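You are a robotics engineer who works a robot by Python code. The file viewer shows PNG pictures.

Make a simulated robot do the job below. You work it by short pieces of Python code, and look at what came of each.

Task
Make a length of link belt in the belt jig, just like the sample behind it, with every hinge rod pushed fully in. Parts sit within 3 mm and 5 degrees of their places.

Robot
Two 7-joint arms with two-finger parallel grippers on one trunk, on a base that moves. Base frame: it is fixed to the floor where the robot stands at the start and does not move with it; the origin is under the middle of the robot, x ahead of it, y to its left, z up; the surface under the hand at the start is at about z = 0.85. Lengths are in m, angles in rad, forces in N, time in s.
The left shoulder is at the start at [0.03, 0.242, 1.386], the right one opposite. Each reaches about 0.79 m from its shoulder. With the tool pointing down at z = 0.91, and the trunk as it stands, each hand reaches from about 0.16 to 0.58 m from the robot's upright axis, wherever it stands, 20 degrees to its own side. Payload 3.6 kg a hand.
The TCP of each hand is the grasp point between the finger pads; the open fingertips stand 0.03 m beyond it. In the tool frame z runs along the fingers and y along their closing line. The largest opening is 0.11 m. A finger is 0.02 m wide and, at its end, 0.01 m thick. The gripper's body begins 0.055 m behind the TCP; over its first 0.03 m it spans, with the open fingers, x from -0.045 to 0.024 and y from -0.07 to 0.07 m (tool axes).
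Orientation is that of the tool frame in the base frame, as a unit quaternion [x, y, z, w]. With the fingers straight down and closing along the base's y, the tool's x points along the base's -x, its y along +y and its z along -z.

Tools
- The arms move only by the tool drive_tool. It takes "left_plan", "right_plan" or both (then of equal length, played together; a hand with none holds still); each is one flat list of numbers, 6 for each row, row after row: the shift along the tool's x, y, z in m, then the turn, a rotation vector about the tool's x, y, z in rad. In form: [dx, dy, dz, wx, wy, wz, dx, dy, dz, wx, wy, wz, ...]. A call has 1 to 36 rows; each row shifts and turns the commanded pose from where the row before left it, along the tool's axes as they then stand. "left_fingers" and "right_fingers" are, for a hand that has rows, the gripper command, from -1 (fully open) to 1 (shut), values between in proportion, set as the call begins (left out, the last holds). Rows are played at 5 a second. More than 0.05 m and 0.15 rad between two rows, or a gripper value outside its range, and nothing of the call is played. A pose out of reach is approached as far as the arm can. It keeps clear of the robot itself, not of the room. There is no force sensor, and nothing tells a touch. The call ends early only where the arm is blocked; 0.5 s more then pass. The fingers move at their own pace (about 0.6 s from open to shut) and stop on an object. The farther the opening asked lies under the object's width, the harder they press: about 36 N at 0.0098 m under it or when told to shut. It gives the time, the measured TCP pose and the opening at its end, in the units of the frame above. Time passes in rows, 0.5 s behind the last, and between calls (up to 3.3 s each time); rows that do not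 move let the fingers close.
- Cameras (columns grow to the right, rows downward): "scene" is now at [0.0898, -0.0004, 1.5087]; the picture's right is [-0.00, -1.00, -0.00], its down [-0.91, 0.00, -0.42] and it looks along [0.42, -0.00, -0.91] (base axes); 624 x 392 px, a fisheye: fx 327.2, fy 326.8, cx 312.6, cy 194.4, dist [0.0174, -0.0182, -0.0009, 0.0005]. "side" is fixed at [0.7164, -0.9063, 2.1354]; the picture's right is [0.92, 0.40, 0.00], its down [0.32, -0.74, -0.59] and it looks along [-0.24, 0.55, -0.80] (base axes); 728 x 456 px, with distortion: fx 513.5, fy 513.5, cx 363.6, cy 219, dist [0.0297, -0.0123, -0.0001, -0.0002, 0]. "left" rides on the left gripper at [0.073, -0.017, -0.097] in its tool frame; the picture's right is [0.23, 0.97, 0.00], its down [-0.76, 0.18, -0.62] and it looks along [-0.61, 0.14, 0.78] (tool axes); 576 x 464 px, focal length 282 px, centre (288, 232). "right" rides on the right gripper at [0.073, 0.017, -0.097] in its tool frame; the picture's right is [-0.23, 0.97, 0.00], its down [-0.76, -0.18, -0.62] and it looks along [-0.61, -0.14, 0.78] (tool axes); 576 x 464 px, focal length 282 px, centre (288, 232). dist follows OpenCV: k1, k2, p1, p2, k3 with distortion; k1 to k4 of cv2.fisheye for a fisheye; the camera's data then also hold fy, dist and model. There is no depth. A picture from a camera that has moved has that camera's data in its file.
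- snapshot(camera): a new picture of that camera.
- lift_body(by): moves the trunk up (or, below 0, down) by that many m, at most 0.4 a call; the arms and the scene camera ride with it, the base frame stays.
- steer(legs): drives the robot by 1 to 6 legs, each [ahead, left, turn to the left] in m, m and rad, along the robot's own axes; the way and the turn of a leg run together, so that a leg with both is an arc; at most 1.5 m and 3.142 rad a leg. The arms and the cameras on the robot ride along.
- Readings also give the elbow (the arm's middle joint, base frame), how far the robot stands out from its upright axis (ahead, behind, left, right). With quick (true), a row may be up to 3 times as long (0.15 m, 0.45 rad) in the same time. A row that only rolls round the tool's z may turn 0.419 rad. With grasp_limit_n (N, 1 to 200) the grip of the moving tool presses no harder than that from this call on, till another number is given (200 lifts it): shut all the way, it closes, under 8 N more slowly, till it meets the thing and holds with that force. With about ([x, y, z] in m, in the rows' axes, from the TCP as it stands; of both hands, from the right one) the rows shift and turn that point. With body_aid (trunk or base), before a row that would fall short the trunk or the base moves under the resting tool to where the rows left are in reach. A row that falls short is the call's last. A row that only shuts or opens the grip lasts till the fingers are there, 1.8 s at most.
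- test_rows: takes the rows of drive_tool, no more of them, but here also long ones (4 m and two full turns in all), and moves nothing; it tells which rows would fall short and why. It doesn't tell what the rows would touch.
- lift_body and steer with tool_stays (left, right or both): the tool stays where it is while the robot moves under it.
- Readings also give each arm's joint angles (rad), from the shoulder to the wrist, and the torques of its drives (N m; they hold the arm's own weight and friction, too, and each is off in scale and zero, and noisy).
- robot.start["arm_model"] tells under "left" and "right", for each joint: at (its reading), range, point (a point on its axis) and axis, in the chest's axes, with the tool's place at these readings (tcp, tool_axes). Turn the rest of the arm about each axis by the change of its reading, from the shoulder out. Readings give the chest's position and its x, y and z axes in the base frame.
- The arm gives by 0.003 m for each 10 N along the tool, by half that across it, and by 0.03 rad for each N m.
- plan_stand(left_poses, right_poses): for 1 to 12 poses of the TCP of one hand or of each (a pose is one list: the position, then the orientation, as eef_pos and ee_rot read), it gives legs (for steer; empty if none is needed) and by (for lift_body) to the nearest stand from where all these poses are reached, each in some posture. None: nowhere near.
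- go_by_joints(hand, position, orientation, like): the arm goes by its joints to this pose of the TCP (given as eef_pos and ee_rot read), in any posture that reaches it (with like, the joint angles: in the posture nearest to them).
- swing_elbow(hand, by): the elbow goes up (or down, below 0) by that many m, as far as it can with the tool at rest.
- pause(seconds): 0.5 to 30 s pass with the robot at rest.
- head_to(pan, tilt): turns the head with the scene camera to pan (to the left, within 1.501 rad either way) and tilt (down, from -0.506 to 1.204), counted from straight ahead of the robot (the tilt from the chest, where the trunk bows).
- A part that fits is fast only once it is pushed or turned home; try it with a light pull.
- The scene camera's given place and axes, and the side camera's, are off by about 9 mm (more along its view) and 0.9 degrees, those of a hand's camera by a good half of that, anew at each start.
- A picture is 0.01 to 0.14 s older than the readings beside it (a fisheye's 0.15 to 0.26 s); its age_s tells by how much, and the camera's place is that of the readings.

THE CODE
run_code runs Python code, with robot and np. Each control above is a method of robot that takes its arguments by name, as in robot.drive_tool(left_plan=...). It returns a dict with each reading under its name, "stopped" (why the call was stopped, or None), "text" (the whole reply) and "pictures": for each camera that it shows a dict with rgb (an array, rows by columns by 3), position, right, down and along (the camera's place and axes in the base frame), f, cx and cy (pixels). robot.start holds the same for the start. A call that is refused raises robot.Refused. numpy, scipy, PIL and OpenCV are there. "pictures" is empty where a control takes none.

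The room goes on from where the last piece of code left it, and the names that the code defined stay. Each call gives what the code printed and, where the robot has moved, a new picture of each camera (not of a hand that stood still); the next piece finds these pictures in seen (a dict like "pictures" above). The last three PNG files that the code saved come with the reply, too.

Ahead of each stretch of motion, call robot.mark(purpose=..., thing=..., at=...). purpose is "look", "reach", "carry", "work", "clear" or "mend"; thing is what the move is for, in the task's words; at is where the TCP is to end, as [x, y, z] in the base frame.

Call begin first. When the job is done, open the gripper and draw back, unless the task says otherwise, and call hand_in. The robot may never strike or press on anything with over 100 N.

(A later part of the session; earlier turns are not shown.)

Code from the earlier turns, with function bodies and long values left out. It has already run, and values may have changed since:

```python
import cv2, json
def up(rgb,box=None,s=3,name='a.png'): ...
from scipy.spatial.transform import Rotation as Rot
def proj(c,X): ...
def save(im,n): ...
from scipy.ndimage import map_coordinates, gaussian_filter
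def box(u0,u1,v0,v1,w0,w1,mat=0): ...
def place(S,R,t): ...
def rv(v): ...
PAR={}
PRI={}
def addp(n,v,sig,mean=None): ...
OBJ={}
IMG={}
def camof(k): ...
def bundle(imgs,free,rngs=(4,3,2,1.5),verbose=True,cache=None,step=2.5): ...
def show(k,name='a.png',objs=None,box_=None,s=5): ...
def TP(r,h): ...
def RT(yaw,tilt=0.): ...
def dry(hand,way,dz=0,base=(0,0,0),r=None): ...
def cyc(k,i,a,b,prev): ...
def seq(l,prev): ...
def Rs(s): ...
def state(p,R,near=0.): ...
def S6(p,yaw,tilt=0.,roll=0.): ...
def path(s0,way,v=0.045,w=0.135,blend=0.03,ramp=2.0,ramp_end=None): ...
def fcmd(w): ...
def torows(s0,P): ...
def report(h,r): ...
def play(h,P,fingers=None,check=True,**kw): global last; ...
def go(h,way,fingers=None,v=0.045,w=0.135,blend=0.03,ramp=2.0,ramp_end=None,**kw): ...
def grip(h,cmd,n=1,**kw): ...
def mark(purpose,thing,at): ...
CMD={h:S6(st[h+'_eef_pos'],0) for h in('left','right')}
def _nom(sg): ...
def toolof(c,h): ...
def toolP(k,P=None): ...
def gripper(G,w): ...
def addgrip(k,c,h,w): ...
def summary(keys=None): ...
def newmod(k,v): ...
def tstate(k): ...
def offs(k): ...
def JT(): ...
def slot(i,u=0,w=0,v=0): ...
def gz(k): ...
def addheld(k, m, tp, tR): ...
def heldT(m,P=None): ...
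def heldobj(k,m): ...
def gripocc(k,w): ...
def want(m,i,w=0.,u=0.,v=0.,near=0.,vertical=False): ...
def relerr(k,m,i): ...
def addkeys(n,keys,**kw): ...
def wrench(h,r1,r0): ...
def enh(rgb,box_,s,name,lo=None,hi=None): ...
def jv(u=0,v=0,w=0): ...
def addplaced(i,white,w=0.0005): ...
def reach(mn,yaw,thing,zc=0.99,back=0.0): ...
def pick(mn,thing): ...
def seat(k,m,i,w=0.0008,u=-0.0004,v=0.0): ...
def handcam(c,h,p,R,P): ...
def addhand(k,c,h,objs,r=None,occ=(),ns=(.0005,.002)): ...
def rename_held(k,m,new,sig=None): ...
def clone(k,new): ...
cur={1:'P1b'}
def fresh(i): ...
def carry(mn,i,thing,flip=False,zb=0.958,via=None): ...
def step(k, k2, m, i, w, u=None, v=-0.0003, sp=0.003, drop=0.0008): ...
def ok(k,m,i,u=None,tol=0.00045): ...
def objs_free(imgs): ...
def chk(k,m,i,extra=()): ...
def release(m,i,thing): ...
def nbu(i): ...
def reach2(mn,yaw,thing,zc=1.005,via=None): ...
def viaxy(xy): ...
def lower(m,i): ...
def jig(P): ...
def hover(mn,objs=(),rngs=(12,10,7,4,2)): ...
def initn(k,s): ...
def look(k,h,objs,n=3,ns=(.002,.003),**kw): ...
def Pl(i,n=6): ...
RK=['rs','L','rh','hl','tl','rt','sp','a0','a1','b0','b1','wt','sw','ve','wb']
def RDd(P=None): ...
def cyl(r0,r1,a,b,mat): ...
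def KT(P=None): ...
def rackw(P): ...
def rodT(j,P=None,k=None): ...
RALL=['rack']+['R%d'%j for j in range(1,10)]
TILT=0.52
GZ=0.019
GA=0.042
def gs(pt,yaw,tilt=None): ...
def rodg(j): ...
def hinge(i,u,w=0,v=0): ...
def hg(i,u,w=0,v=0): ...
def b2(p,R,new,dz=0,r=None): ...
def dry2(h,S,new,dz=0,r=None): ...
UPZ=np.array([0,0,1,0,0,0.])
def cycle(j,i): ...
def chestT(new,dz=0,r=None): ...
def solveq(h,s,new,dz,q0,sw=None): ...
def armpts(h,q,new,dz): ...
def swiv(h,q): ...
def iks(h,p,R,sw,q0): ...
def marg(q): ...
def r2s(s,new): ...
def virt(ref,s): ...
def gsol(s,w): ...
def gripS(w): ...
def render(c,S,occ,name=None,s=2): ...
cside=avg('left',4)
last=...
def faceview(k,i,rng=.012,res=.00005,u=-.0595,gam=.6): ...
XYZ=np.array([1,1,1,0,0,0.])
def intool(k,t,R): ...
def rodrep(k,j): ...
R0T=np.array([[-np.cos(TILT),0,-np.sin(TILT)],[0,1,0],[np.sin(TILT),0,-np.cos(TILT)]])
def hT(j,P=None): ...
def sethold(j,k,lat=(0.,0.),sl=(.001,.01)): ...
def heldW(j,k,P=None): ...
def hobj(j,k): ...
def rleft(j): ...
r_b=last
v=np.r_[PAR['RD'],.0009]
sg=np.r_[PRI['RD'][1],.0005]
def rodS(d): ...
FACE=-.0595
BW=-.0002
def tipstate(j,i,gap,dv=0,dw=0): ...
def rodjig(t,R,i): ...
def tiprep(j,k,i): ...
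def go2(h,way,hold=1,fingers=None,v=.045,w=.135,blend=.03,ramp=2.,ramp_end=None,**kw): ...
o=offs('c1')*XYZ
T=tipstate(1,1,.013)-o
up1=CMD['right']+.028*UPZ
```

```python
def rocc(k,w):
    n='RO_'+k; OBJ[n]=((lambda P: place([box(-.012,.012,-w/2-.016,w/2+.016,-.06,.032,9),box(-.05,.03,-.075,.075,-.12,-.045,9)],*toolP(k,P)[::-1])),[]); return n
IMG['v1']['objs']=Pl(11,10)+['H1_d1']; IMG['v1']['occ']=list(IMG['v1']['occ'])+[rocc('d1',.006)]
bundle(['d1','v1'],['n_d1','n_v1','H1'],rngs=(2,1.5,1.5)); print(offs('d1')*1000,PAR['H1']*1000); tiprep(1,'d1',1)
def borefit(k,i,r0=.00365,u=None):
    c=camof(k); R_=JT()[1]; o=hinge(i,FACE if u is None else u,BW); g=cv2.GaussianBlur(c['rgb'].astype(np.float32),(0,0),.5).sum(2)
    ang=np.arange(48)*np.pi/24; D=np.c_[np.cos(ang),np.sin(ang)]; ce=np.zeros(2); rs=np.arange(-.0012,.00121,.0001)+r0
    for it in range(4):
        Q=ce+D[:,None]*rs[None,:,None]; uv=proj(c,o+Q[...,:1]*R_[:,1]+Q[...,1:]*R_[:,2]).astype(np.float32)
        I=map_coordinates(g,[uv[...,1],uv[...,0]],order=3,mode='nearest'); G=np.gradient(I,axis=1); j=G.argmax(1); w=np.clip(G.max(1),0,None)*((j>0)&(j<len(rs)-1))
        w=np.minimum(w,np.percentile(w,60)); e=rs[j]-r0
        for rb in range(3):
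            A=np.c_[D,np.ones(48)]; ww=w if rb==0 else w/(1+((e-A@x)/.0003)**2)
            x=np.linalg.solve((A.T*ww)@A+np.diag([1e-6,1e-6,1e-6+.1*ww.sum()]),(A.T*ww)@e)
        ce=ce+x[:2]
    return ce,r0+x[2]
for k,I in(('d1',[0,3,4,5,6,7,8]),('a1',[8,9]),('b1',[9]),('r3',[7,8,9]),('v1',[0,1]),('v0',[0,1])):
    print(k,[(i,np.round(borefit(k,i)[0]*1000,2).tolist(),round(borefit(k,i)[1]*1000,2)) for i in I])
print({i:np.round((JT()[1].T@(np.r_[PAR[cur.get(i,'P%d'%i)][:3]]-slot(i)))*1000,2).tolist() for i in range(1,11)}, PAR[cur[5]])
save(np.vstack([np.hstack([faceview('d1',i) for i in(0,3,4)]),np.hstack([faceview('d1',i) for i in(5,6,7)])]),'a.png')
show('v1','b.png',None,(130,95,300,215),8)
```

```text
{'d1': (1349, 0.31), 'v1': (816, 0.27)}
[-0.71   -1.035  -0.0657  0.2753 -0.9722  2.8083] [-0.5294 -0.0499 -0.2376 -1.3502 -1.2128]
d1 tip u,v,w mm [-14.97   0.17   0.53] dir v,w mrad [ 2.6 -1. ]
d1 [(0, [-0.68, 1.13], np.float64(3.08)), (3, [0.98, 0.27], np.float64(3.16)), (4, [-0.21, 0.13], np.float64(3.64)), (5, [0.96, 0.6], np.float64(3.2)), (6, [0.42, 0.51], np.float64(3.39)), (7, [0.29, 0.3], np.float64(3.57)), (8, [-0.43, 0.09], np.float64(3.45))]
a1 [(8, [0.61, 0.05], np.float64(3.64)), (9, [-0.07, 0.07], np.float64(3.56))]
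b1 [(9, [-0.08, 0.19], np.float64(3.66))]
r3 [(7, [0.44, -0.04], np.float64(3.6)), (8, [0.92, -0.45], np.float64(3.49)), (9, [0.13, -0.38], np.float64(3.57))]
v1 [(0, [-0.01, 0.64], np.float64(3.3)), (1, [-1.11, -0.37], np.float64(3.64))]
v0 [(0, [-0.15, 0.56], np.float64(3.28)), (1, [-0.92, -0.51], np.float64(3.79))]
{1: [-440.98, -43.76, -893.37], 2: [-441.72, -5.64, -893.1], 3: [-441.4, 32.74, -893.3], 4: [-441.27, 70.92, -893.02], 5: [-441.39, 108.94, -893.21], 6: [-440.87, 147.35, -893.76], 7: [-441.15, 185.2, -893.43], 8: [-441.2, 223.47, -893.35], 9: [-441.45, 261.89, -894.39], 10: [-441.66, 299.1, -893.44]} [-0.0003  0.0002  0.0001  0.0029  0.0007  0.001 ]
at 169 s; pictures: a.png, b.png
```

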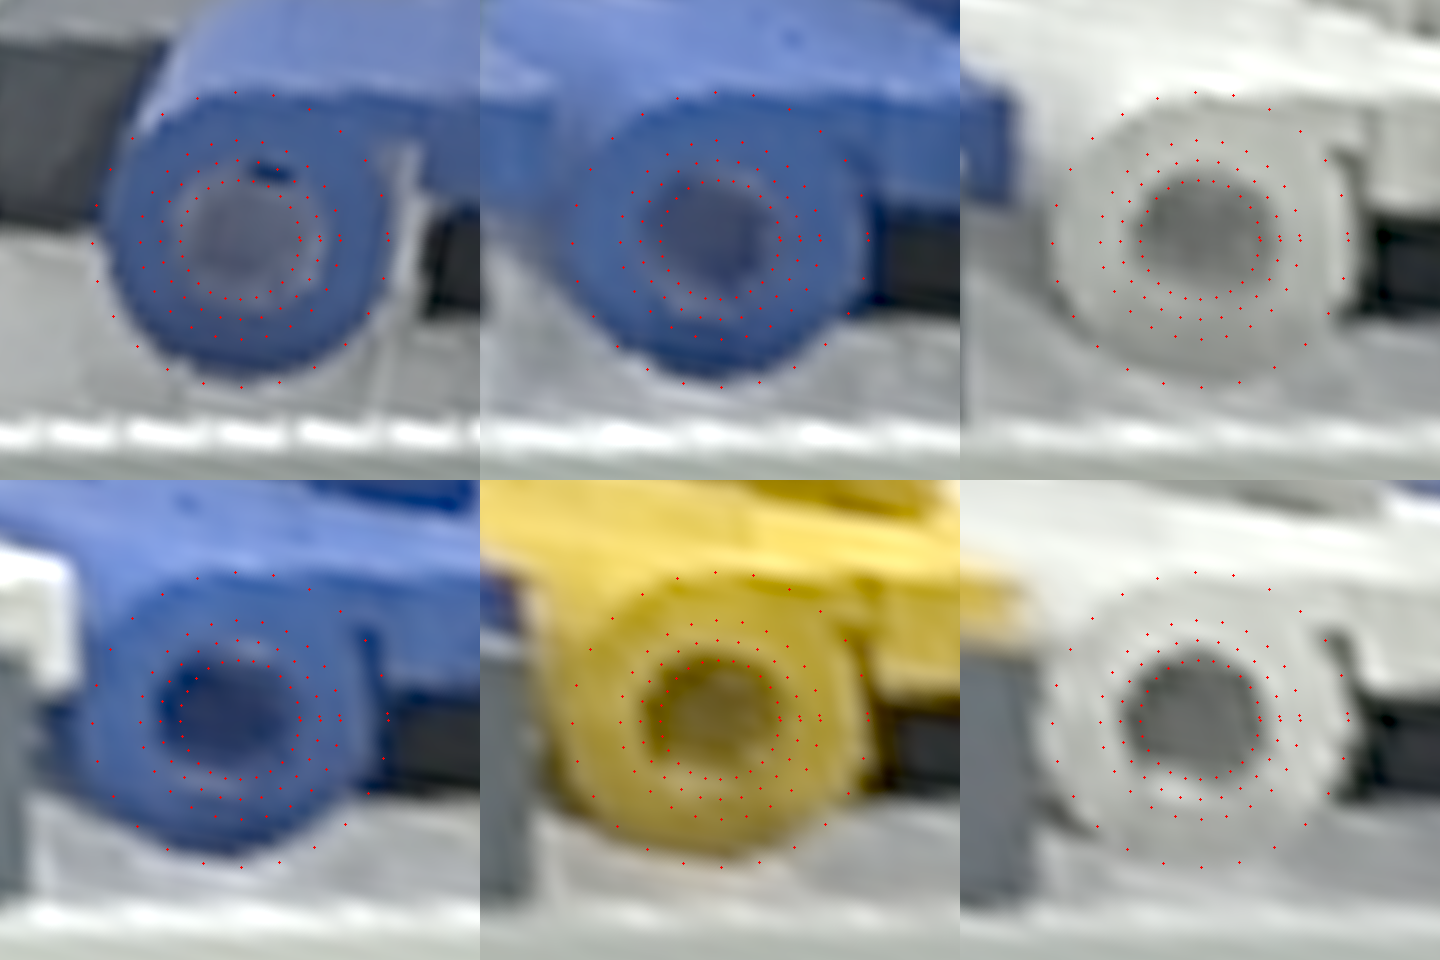

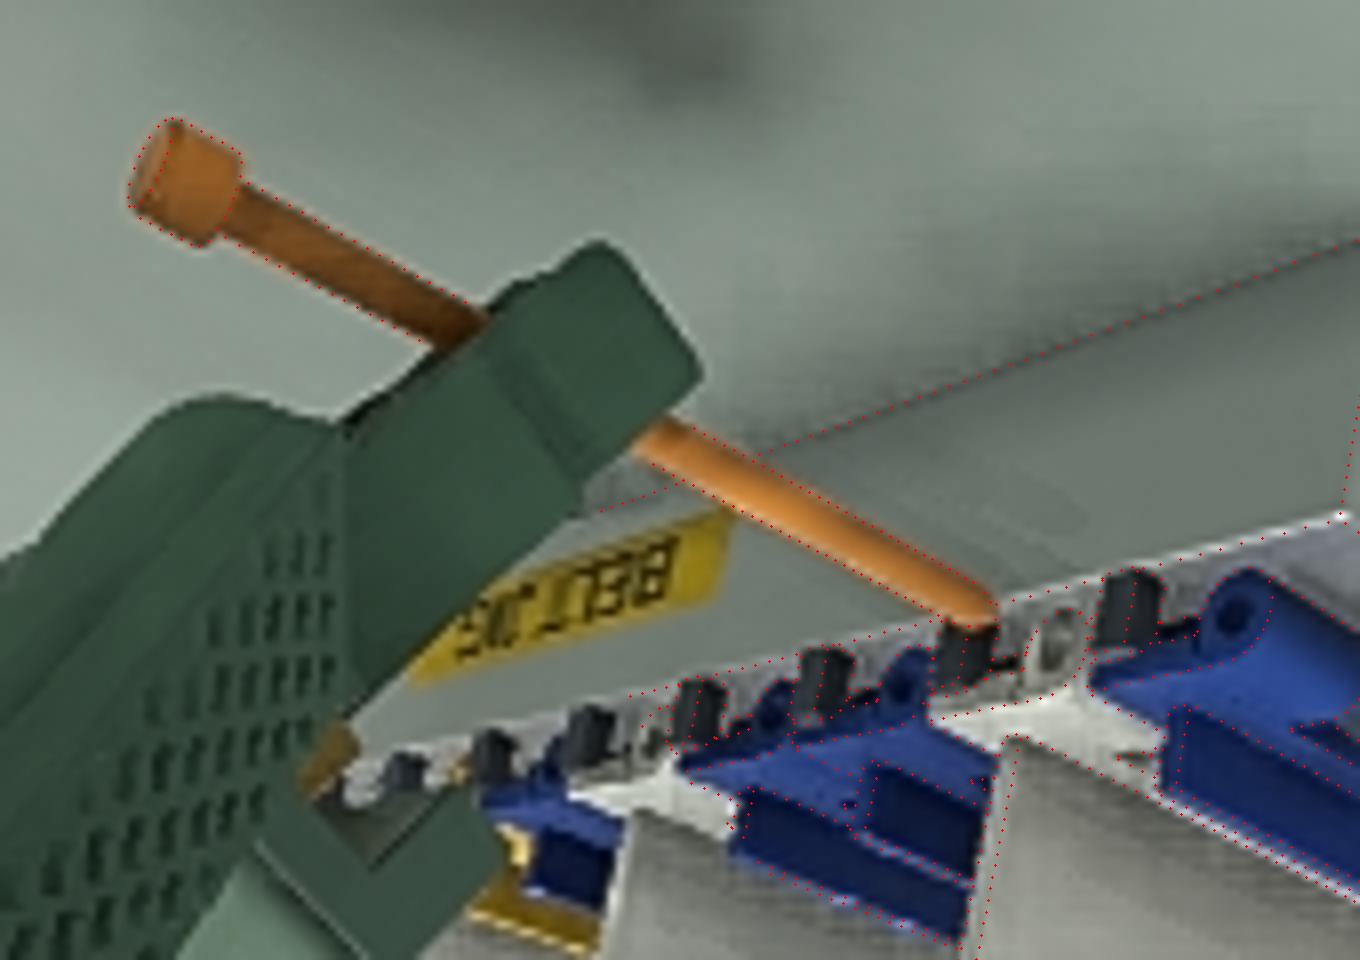

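```python
BW=0.
def F(r0): return np.round(JT()[1].T@wrench('right',last,r0)[2],1)
def meas(k,j,i,left=False,objs=None,freeH=True,kl=None,rng=(4,3,2)):
    look(k,'right',objs or belt(),n=4,ns=(.002,.004)); IMG[k]['objs'].append(hobj(j,k))
    bundle([k],['n_'+k],rngs=rng,verbose=False); ims=[k]; fr=['n_'+k]+(['H%d'%j] if freeH else [])
    if left:
        kl='v'+k; look(kl,'left',objs or belt(),n=6,ns=(.004,.008)); initn(kl,tstate('v1')); IMG[kl]['occ']=list(IMG[kl]['occ'])+[rocc(k,.006)]
        bundle([kl],['n_'+kl],rngs=(3,2),verbose=False); IMG[kl]['objs'].append('H%d_%s'%(j,k)); ims.append(kl); fr.append('n_'+kl)
    bundle(ims,fr,rngs=(2,1.5)); print('offs',np.round(offs(k)*1000,2),'H',np.round(PAR['H%d'%j]*1000,2)); return tiprep(j,k,i)
DONE=[]
def belt(): return Pl(11,10)+list(DONE)
tip,d=tiprep(1,'d1',1); r0=last
mark('work','hinge rod 1',tipstate(1,1,-.05)[:3])
go2('right',[CMD['right']+jv(.006-tip[0],-.00025-tip[1],-tip[2])],v=.008,hold=0)
print('F',F(r0)); meas('f1',1,1,True)
show('f1','a.png',None,(0,100,576,330),2.6); show('vf1','b.png',None,(130,95,300,215),8)
```

```text
d1 tip u,v,w mm [-14.97   0.17   0.33] dir v,w mrad [ 2.6 -1. ]
t=170.5 right at [0.2972 0.0652 0.9175 0.1375 0.5174 0.003 ] err mm [-0.4  0.4 -0.1] mrad [ 1.6 -1.3  3. ] w 0.0059 stopped None q [0.536, -0.166, -0.946, 1.405, 0.445, -1.817, 1.504]
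F [ 0.4  0.6 -1.1]
{'f1': (1429, 0.3), 'vf1': (713, 0.27)}
offs [-0.82 -1.76 -0.09  0.91 -1.08  2.69] H [-0.54 -0.11 -0.25 -4.31 -1.53]
f1 tip u,v,w mm [ 5.78 -1.19 -0.03] dir v,w mrad [ 0.3 -0.8]
at 171 s; pictures: scene, right, side, a.png, b.png
```

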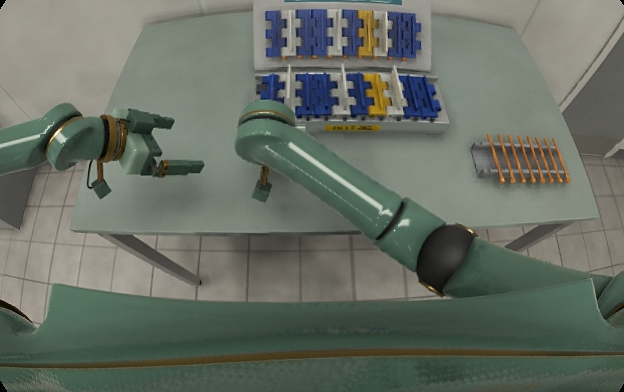

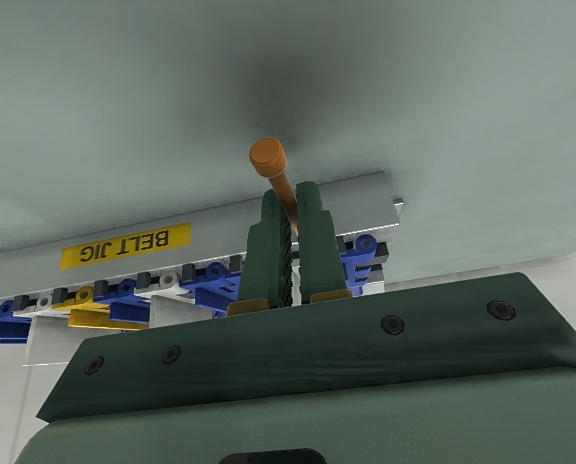

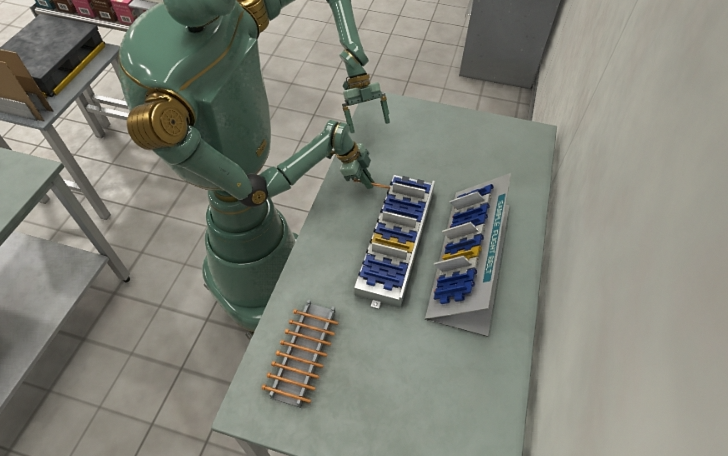

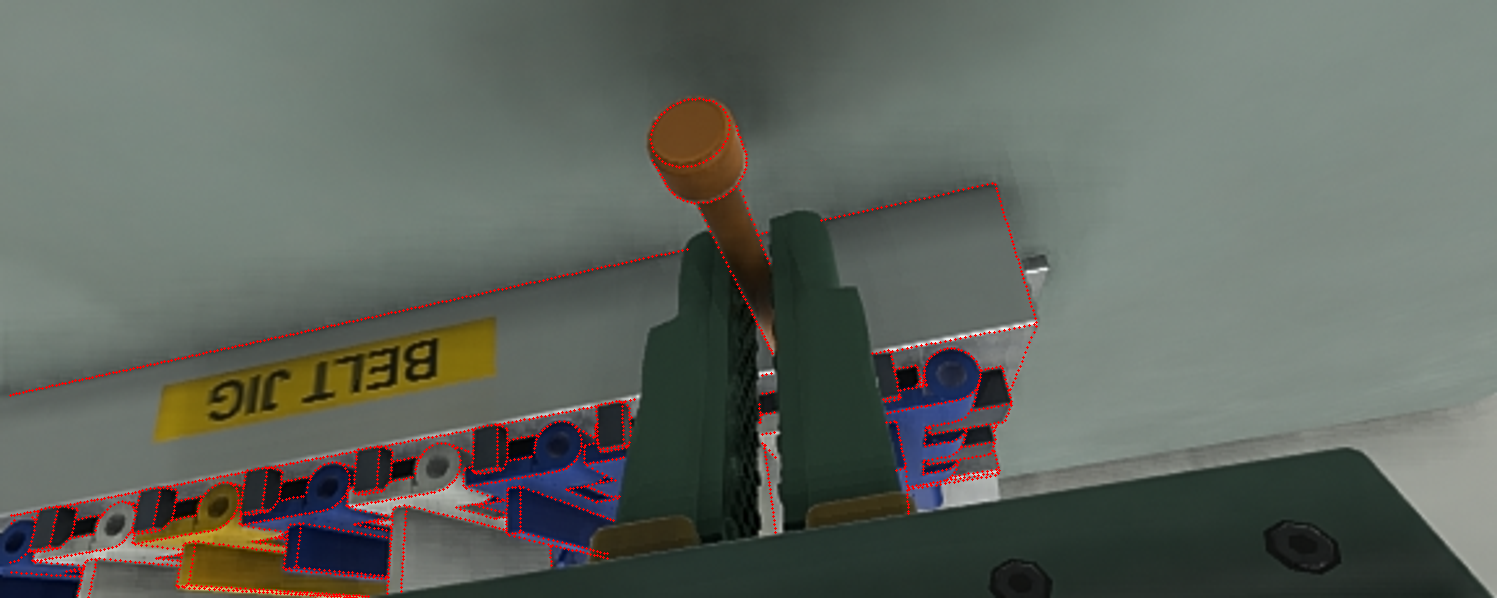

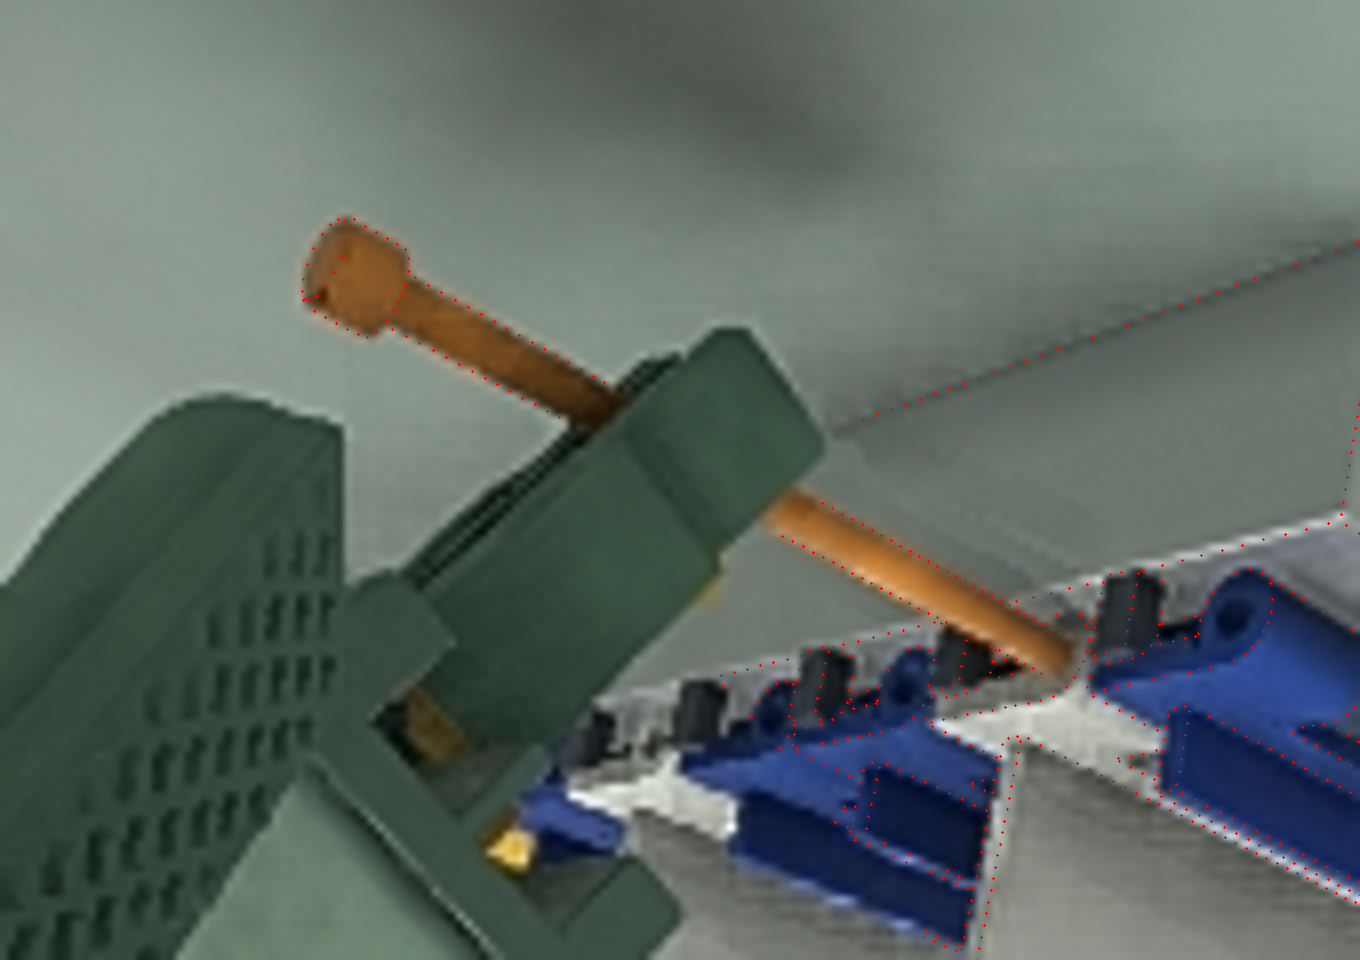

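```python
tip,d=tiprep(1,'f1',1)
c0=CMD['right'].copy()
go2('right',[c0+jv(.012,.0007,0),c0+jv(.052-tip[0],.0007,0)],v=.014,hold=0,blend=.004)
print('F',F(r0)); meas('g1r',1,1,True)
show('g1r','a.png',None,(0,60,576,330),2.6); show('vg1r','b.png',None,(160,110,330,230),8)
```

```text
f1 tip u,v,w mm [ 5.78 -1.19 -0.03] dir v,w mrad [ 0.3 -0.8]
t=172.1 right at [0.3446 0.0722 0.9167 0.1375 0.5174 0.003 ] err mm [ 1.3  0.6 -0.9] mrad [ 1.6 -1.3  3. ] w 0.0059 stopped None q [0.66, -0.202, -0.918, 1.203, 0.457, -1.679, 1.428]
F [-1.   0.1 -1.1]
{'g1r': (1522, 0.32), 'vg1r': (488, 0.27)}
offs [-1.44 -1.34 -0.9   1.25  0.48  2.5 ] H [-0.59  0.16 -0.29 -3.04 -1.7 ]
g1r tip u,v,w mm [51.42  0.4  -0.73] dir v,w mrad [1.8 0.9]
at 172 s; pictures: scene, right, side, a.png, b.png
```

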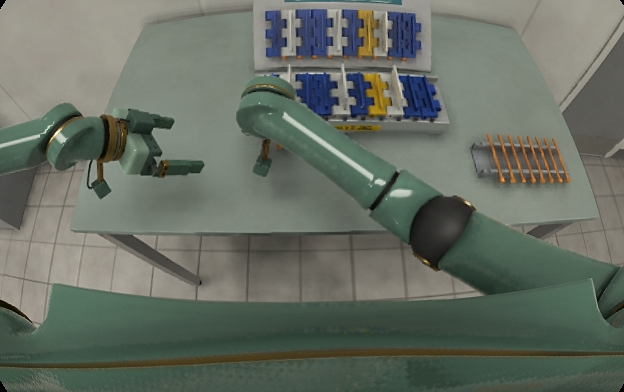

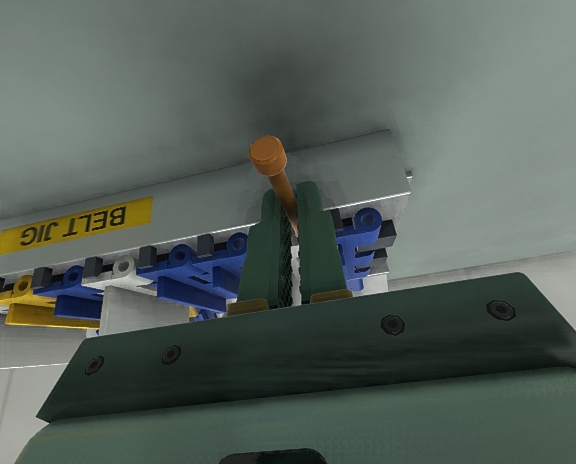

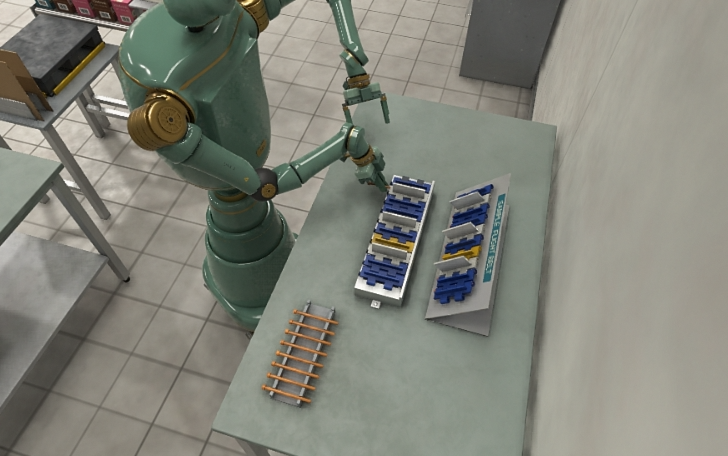

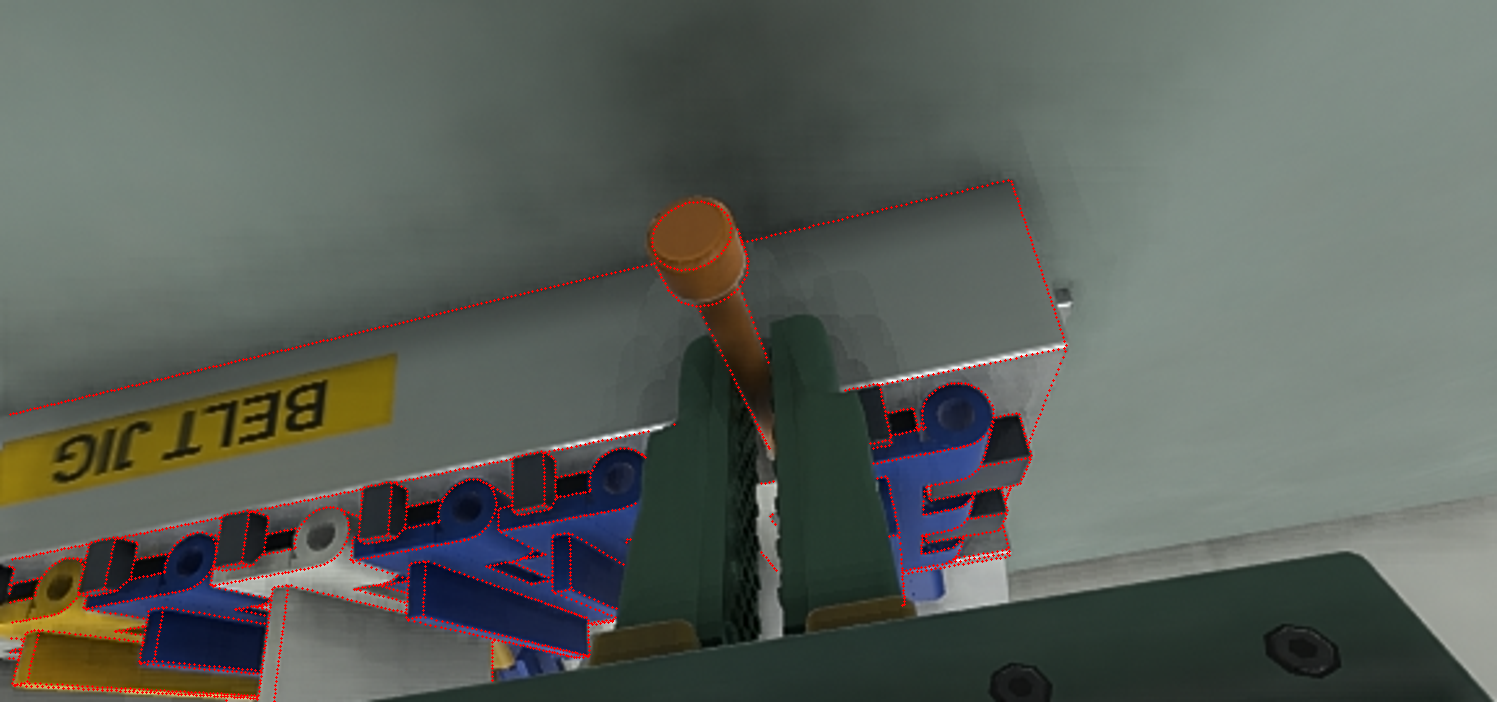

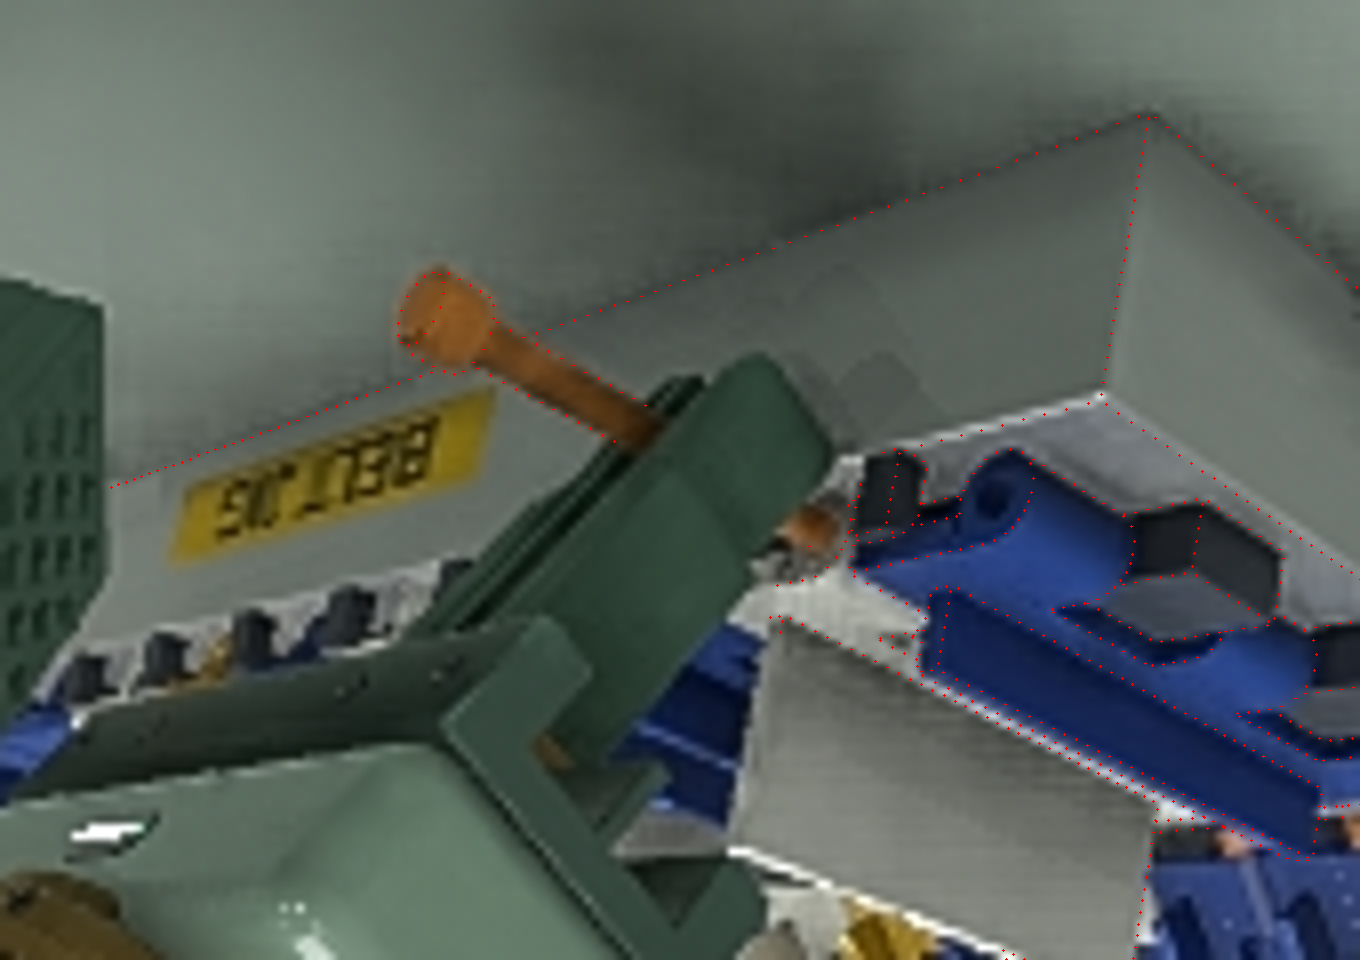

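```python
def iT(i,P=None,k=None):
    q=(P or PAR)[k or 'I%d'%i]; Rj=JT()[1]; R=Rj@rv([0,q[4],q[3]]); return hinge(i,FACE,q[2],q[1])+R[:,0]*q[0],R   # q[0]: shoulder - face
def irod(i,u,k=None,sig=(.003,.001,.0005,.01,.01)):
    k=k or 'I%d'%i; addp(k,[u,0,0,0,0],sig); OBJ[k]=((lambda P: place(rodS(RDd(P)),*iT(i,P,k)[::-1])),[k,'RD']); return k
CORN=np.array([-.0098,0,.0301])
def corner(k,i): p,R=toolP(k); return JT()[1].T@(p+R@CORN-hinge(i,FACE))
def backoff(k,j,i,gapb=.005):
    tip,d=rodjig(*heldW(j,k),i); ush=tip[0]-RDd()['L']; c=corner(k,i); du=ush-RDd()['hl']-gapb-c[0]
    c0=CMD['right'].copy(); T=c0+jv(du,-c[1],-c[2]-.0003)
    P=path(c0,[T],v=.03,ramp=1.5,ramp_end=1.5); play('right',np.vstack([c0[None],P]),fcmd(.020)); return ush
mark('work','hinge rod 1',hg(1,-.152,.0045)[:3])
ush=backoff('g1r',1,1); k=irod(1,ush,'I1a')
look('h1','right',belt()+[k],n=4,ns=(.002,.004)); bundle(['h1'],['n_h1'],rngs=(4,3,2),verbose=False); bundle(['h1'],['n_h1',k],rngs=(4,3,2,1.5))
print('rod',np.round(PAR[k]*1000,2),'corner',np.round(corner('h1',1)*1000,2))
show('h1','a.png',None,(0,100,576,330),2.6)
```

```text
t=173.7 right at [0.2738 0.0612 0.923  0.1375 0.5174 0.003 ] err mm [-1.  -1.1  0.4] mrad [ 1.6 -1.3  3. ] w 0.02 stopped None q [0.473, -0.159, -0.955, 1.503, 0.435, -1.892, 1.538]
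{'h1': (1370, 0.3)}
rod [-66.68   0.13   0.03  -2.03   0.04] corner [-79.16  -0.78   0.18]
at 174 s; pictures: scene, right, side, a.png
```

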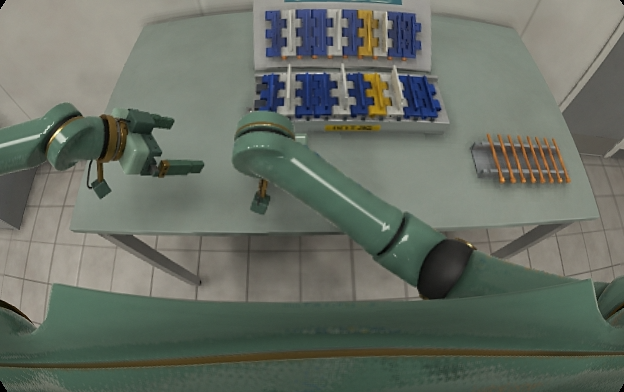

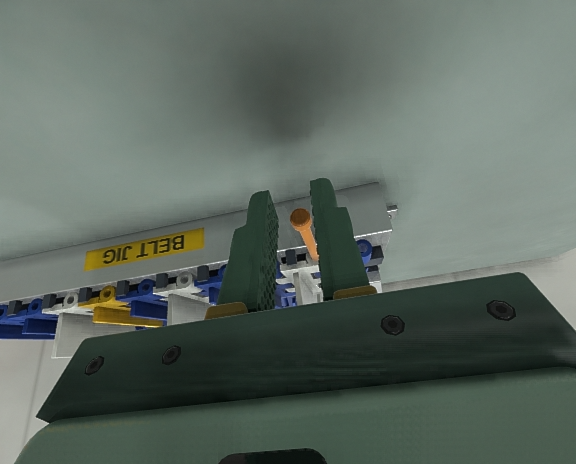

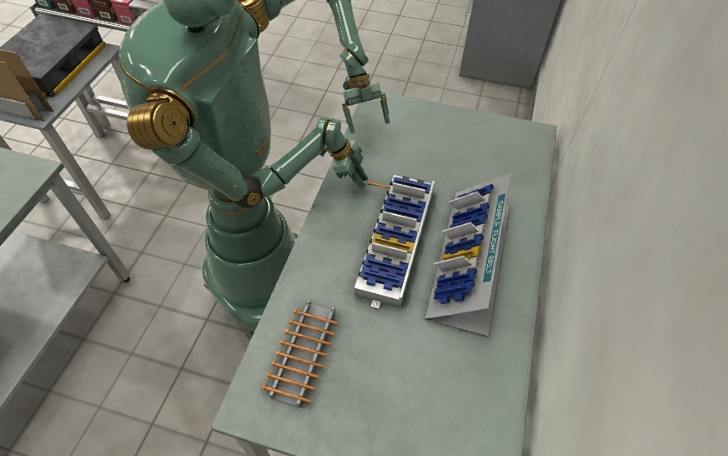

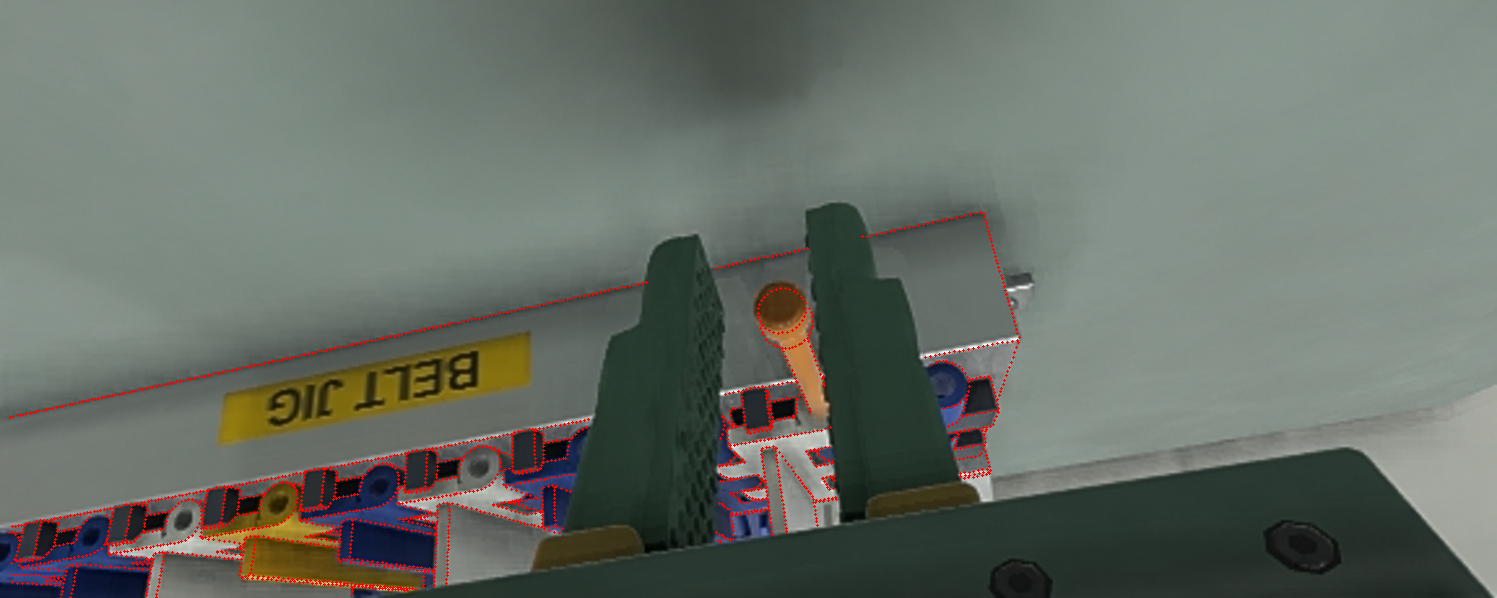

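```python
def pushto(k,i,uc,wc=-.0005,vc=0.,v=.016,close=True):
    c=corner(k,i); c0=CMD['right'].copy(); T=c0+jv(uc-c[0],vc-c[1],wc-c[2]); m=c0+jv(.008,vc-c[1],wc-c[2])
    P=path(c0,[m,T] if uc-c[0]>.02 else [T],v=v,blend=.004,ramp=1.5,ramp_end=2.5)
    return play('right',np.vstack([c0[None],P]) if close else P,1 if close else None)
def look2(k,i,ush,left=True):
    ko=irod(i,ush,'I%d_%s'%(i,k),sig=(.003,.0005,.0005,.004,.004))
    look(k,'right',belt(),n=4,ns=(.002,.004)); bundle([k],['n_'+k],rngs=(4,3,2,1.5),verbose=False); c=corner(k,i); print(k,'corner',np.round(c*1000,2),'offs',np.round(offs(k)*1000,1))
    if left:
        kl='v'+k; look(kl,'left',belt(),n=6,ns=(.004,.008)); initn(kl,tstate('v1')); IMG[kl]['occ']=list(IMG[kl]['occ'])+[rocc(k,0.)]
        bundle([kl],['n_'+kl],rngs=(3,2),verbose=False); IMG[kl]['objs'].append(ko)
    return c
r0=last
mark('work','hinge rod 1',hg(1,-.081,.0045)[:3])
pushto('h1',1,-.0076-.006)
print('F',F(r0)); look2('i1',1,-.006); show('vi1','b.png',None,(190,130,310,215),11)
```

```text
t=176.3 right at [0.3414 0.0715 0.9214 0.135  0.5149 0.0017] err mm [ 1.7 -0.3 -0.5] mrad [-1.  -3.9  1.7] w 0.0 stopped None q [0.661, -0.199, -0.923, 1.223, 0.475, -1.707, 1.443]
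F [-1.7 -0.6 -1.3]
i1 corner [-12.32   0.27  -0.73] offs [ 0.  -1.7 -0.5  2.2 -4.6  2.6]
at 176 s; pictures: scene, right, side, b.png
```

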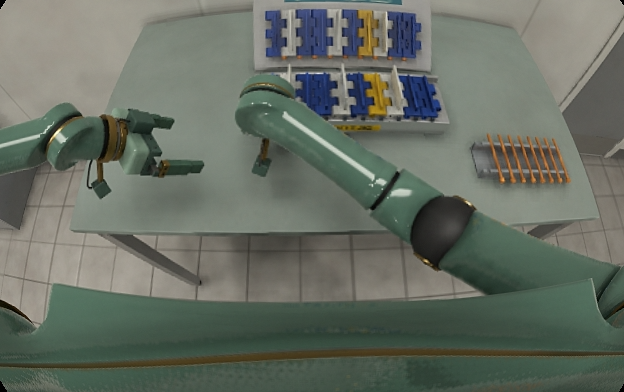

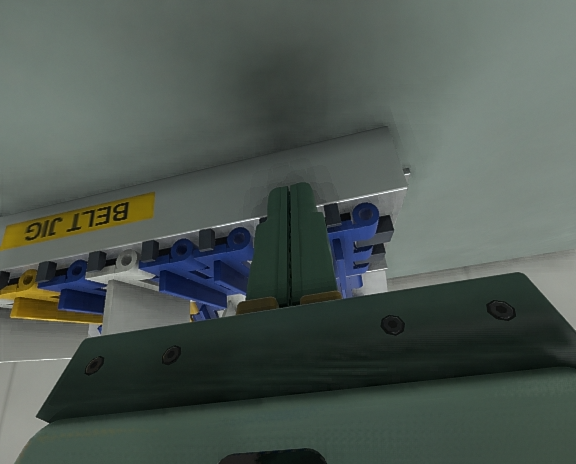

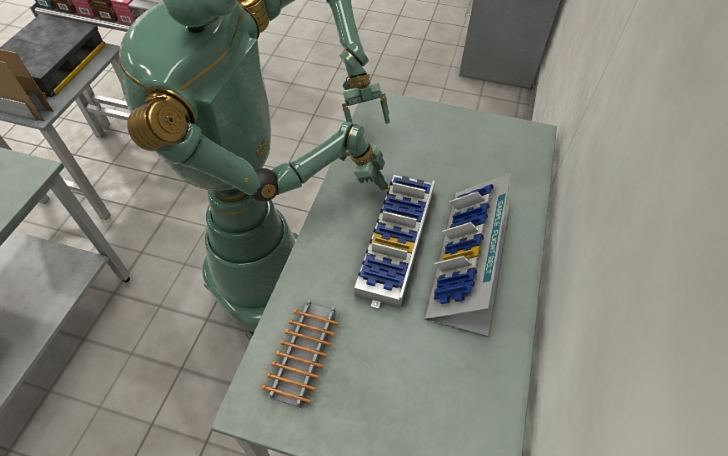

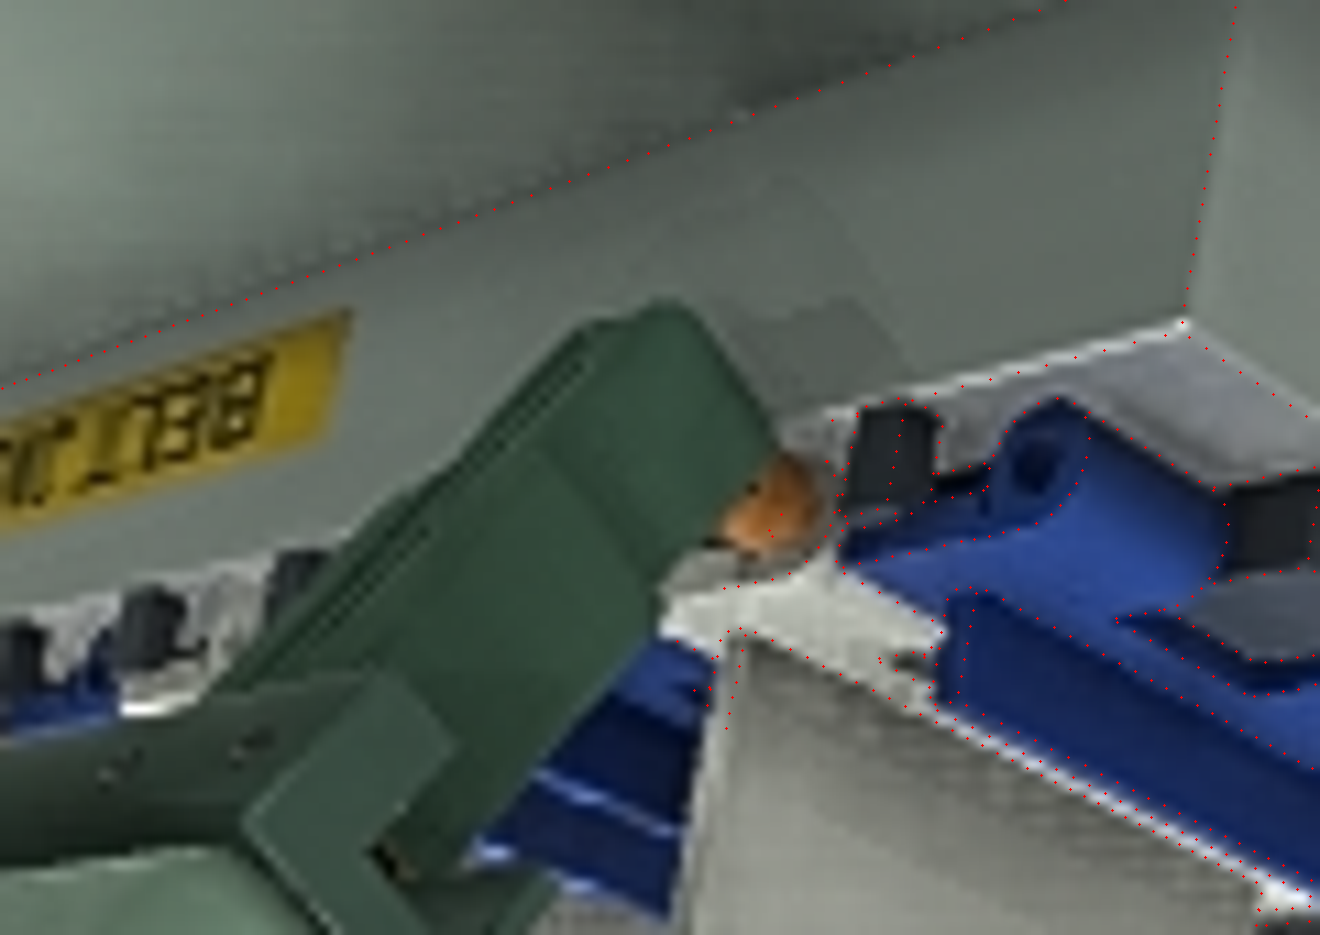

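```python
r1=last
for n,du in enumerate((.005,.002,.002)):
    c0=CMD['right'].copy(); play('right',np.array([c0+jv(du/2),c0+jv(du)]) if du>.003 else np.array([c0+jv(du)]))
    f=F(r1); print('F',f); look2('j1%d'%n,1,0.)
    if f[0]<-14: break
ims=[]
for m in range(n+1):
    ims.append(cv2.resize(camof('vj1%d'%m)['rgb'][150:200,235:295],None,fx=8,fy=8,interpolation=cv2.INTER_CUBIC))
save(np.hstack(ims),'a.png')
```

```text
t=176.9 right at [0.3443 0.0733 0.9206 0.1369 0.5148 0.0012] err mm [-0.3  0.9 -1.3] mrad [ 0.9 -3.9  1.2] w 0.0 stopped None q [0.672, -0.204, -0.922, 1.203, 0.476, -1.695, 1.436]
F [-3.1 -0.4  0.5]
j10 corner [-9.14  1.11 -0.53] offs [-1.9 -1.1 -0.3  2.5 -5.3  3. ]
t=177.4 right at [0.3444 0.073  0.9215 0.135  0.5149 0.0017] err mm [-2.2  0.3 -0.4] mrad [-1.  -3.9  1.7] w 0.0 stopped None q [0.675, -0.206, -0.92, 1.196, 0.478, -1.691, 1.435]
F [-6.4 -0.5  1.2]
j11 corner [-8.99  1.68 -1.06] offs [-3.7 -0.8 -0.8  2.7 -7.8  3.5]
t=177.9 right at [0.3446 0.0732 0.9218 0.1374 0.5087 0.0036] err mm [-4.   0.3 -0.1] mrad [  1.4 -10.1   3.6] w 0.0 stopped None q [0.677, -0.208, -0.918, 1.192, 0.482, -1.691, 1.431]
F [-10.3   0.    0.6]
j12 corner [-8.86  1.83 -0.82] offs [ -5.5  -0.9  -0.5   3.7 -11.4   4.8]
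at 178 s; pictures: scene, right, side, a.png
```

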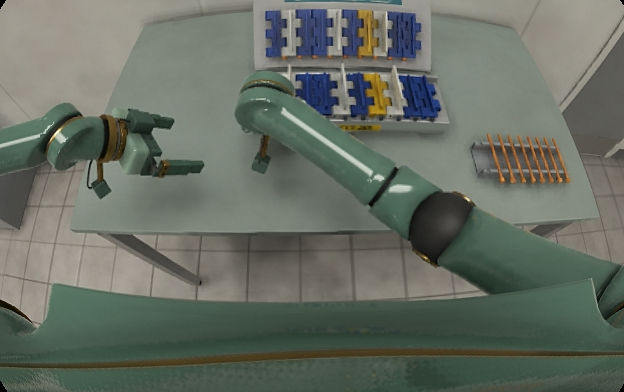

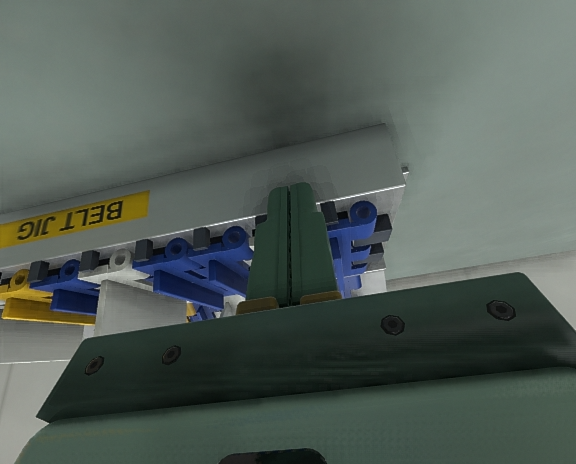

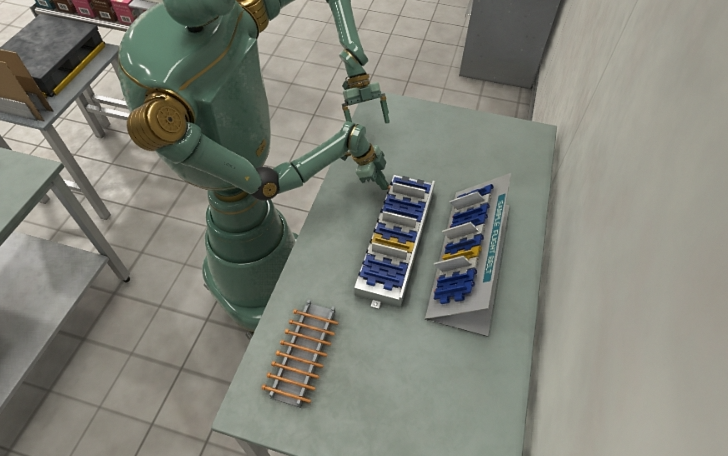

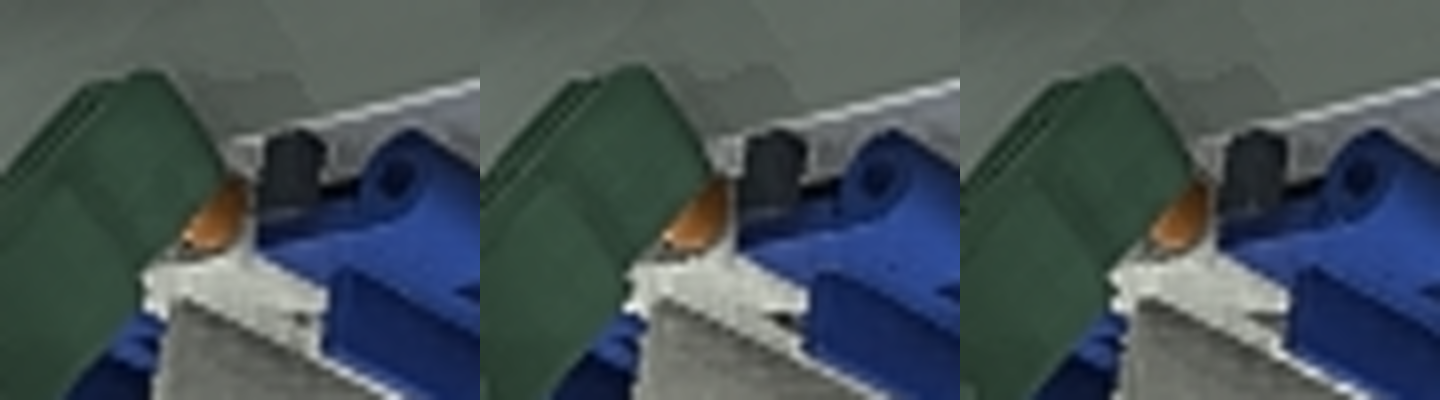

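```python
def rocc2(k,w):
    n='RO2_'+k; OBJ[n]=((lambda P: place(gripS(w),*toolP(k,P)[::-1])),[]); return n
for k,u0 in(('i1',-.005),('j12',-.001)):
    kl='v'+k; IMG[kl]['occ']=[o for o in IMG[kl]['occ'] if not o.startswith('RO')]+[rocc2(k,0.)]; ko='I1_'+k; PAR[ko][0]=u0
    bundle([kl],[ko],rngs=(2,1.5,1.5)); print(k,np.round(PAR[ko]*1000,2))
show('vj12','a.png',IMG['vj12']['objs']+['RO2_j12'],(235,150,295,200),22)
show('vi1','b.png',IMG['vi1']['objs']+['RO2_i1'],(235,150,295,200),22)
up(cside['rgb'],(455,50,576,180),10,'c.png')
```

```text
{'vi1': (684, 0.32)}
i1 [-4.59  0.02  0.01 -0.02  0.01]
{'vj12': (697, 0.33)}
j12 [0. 0. 0. 0. 0.]
at 178 s; pictures: a.png, b.png, c.png
```

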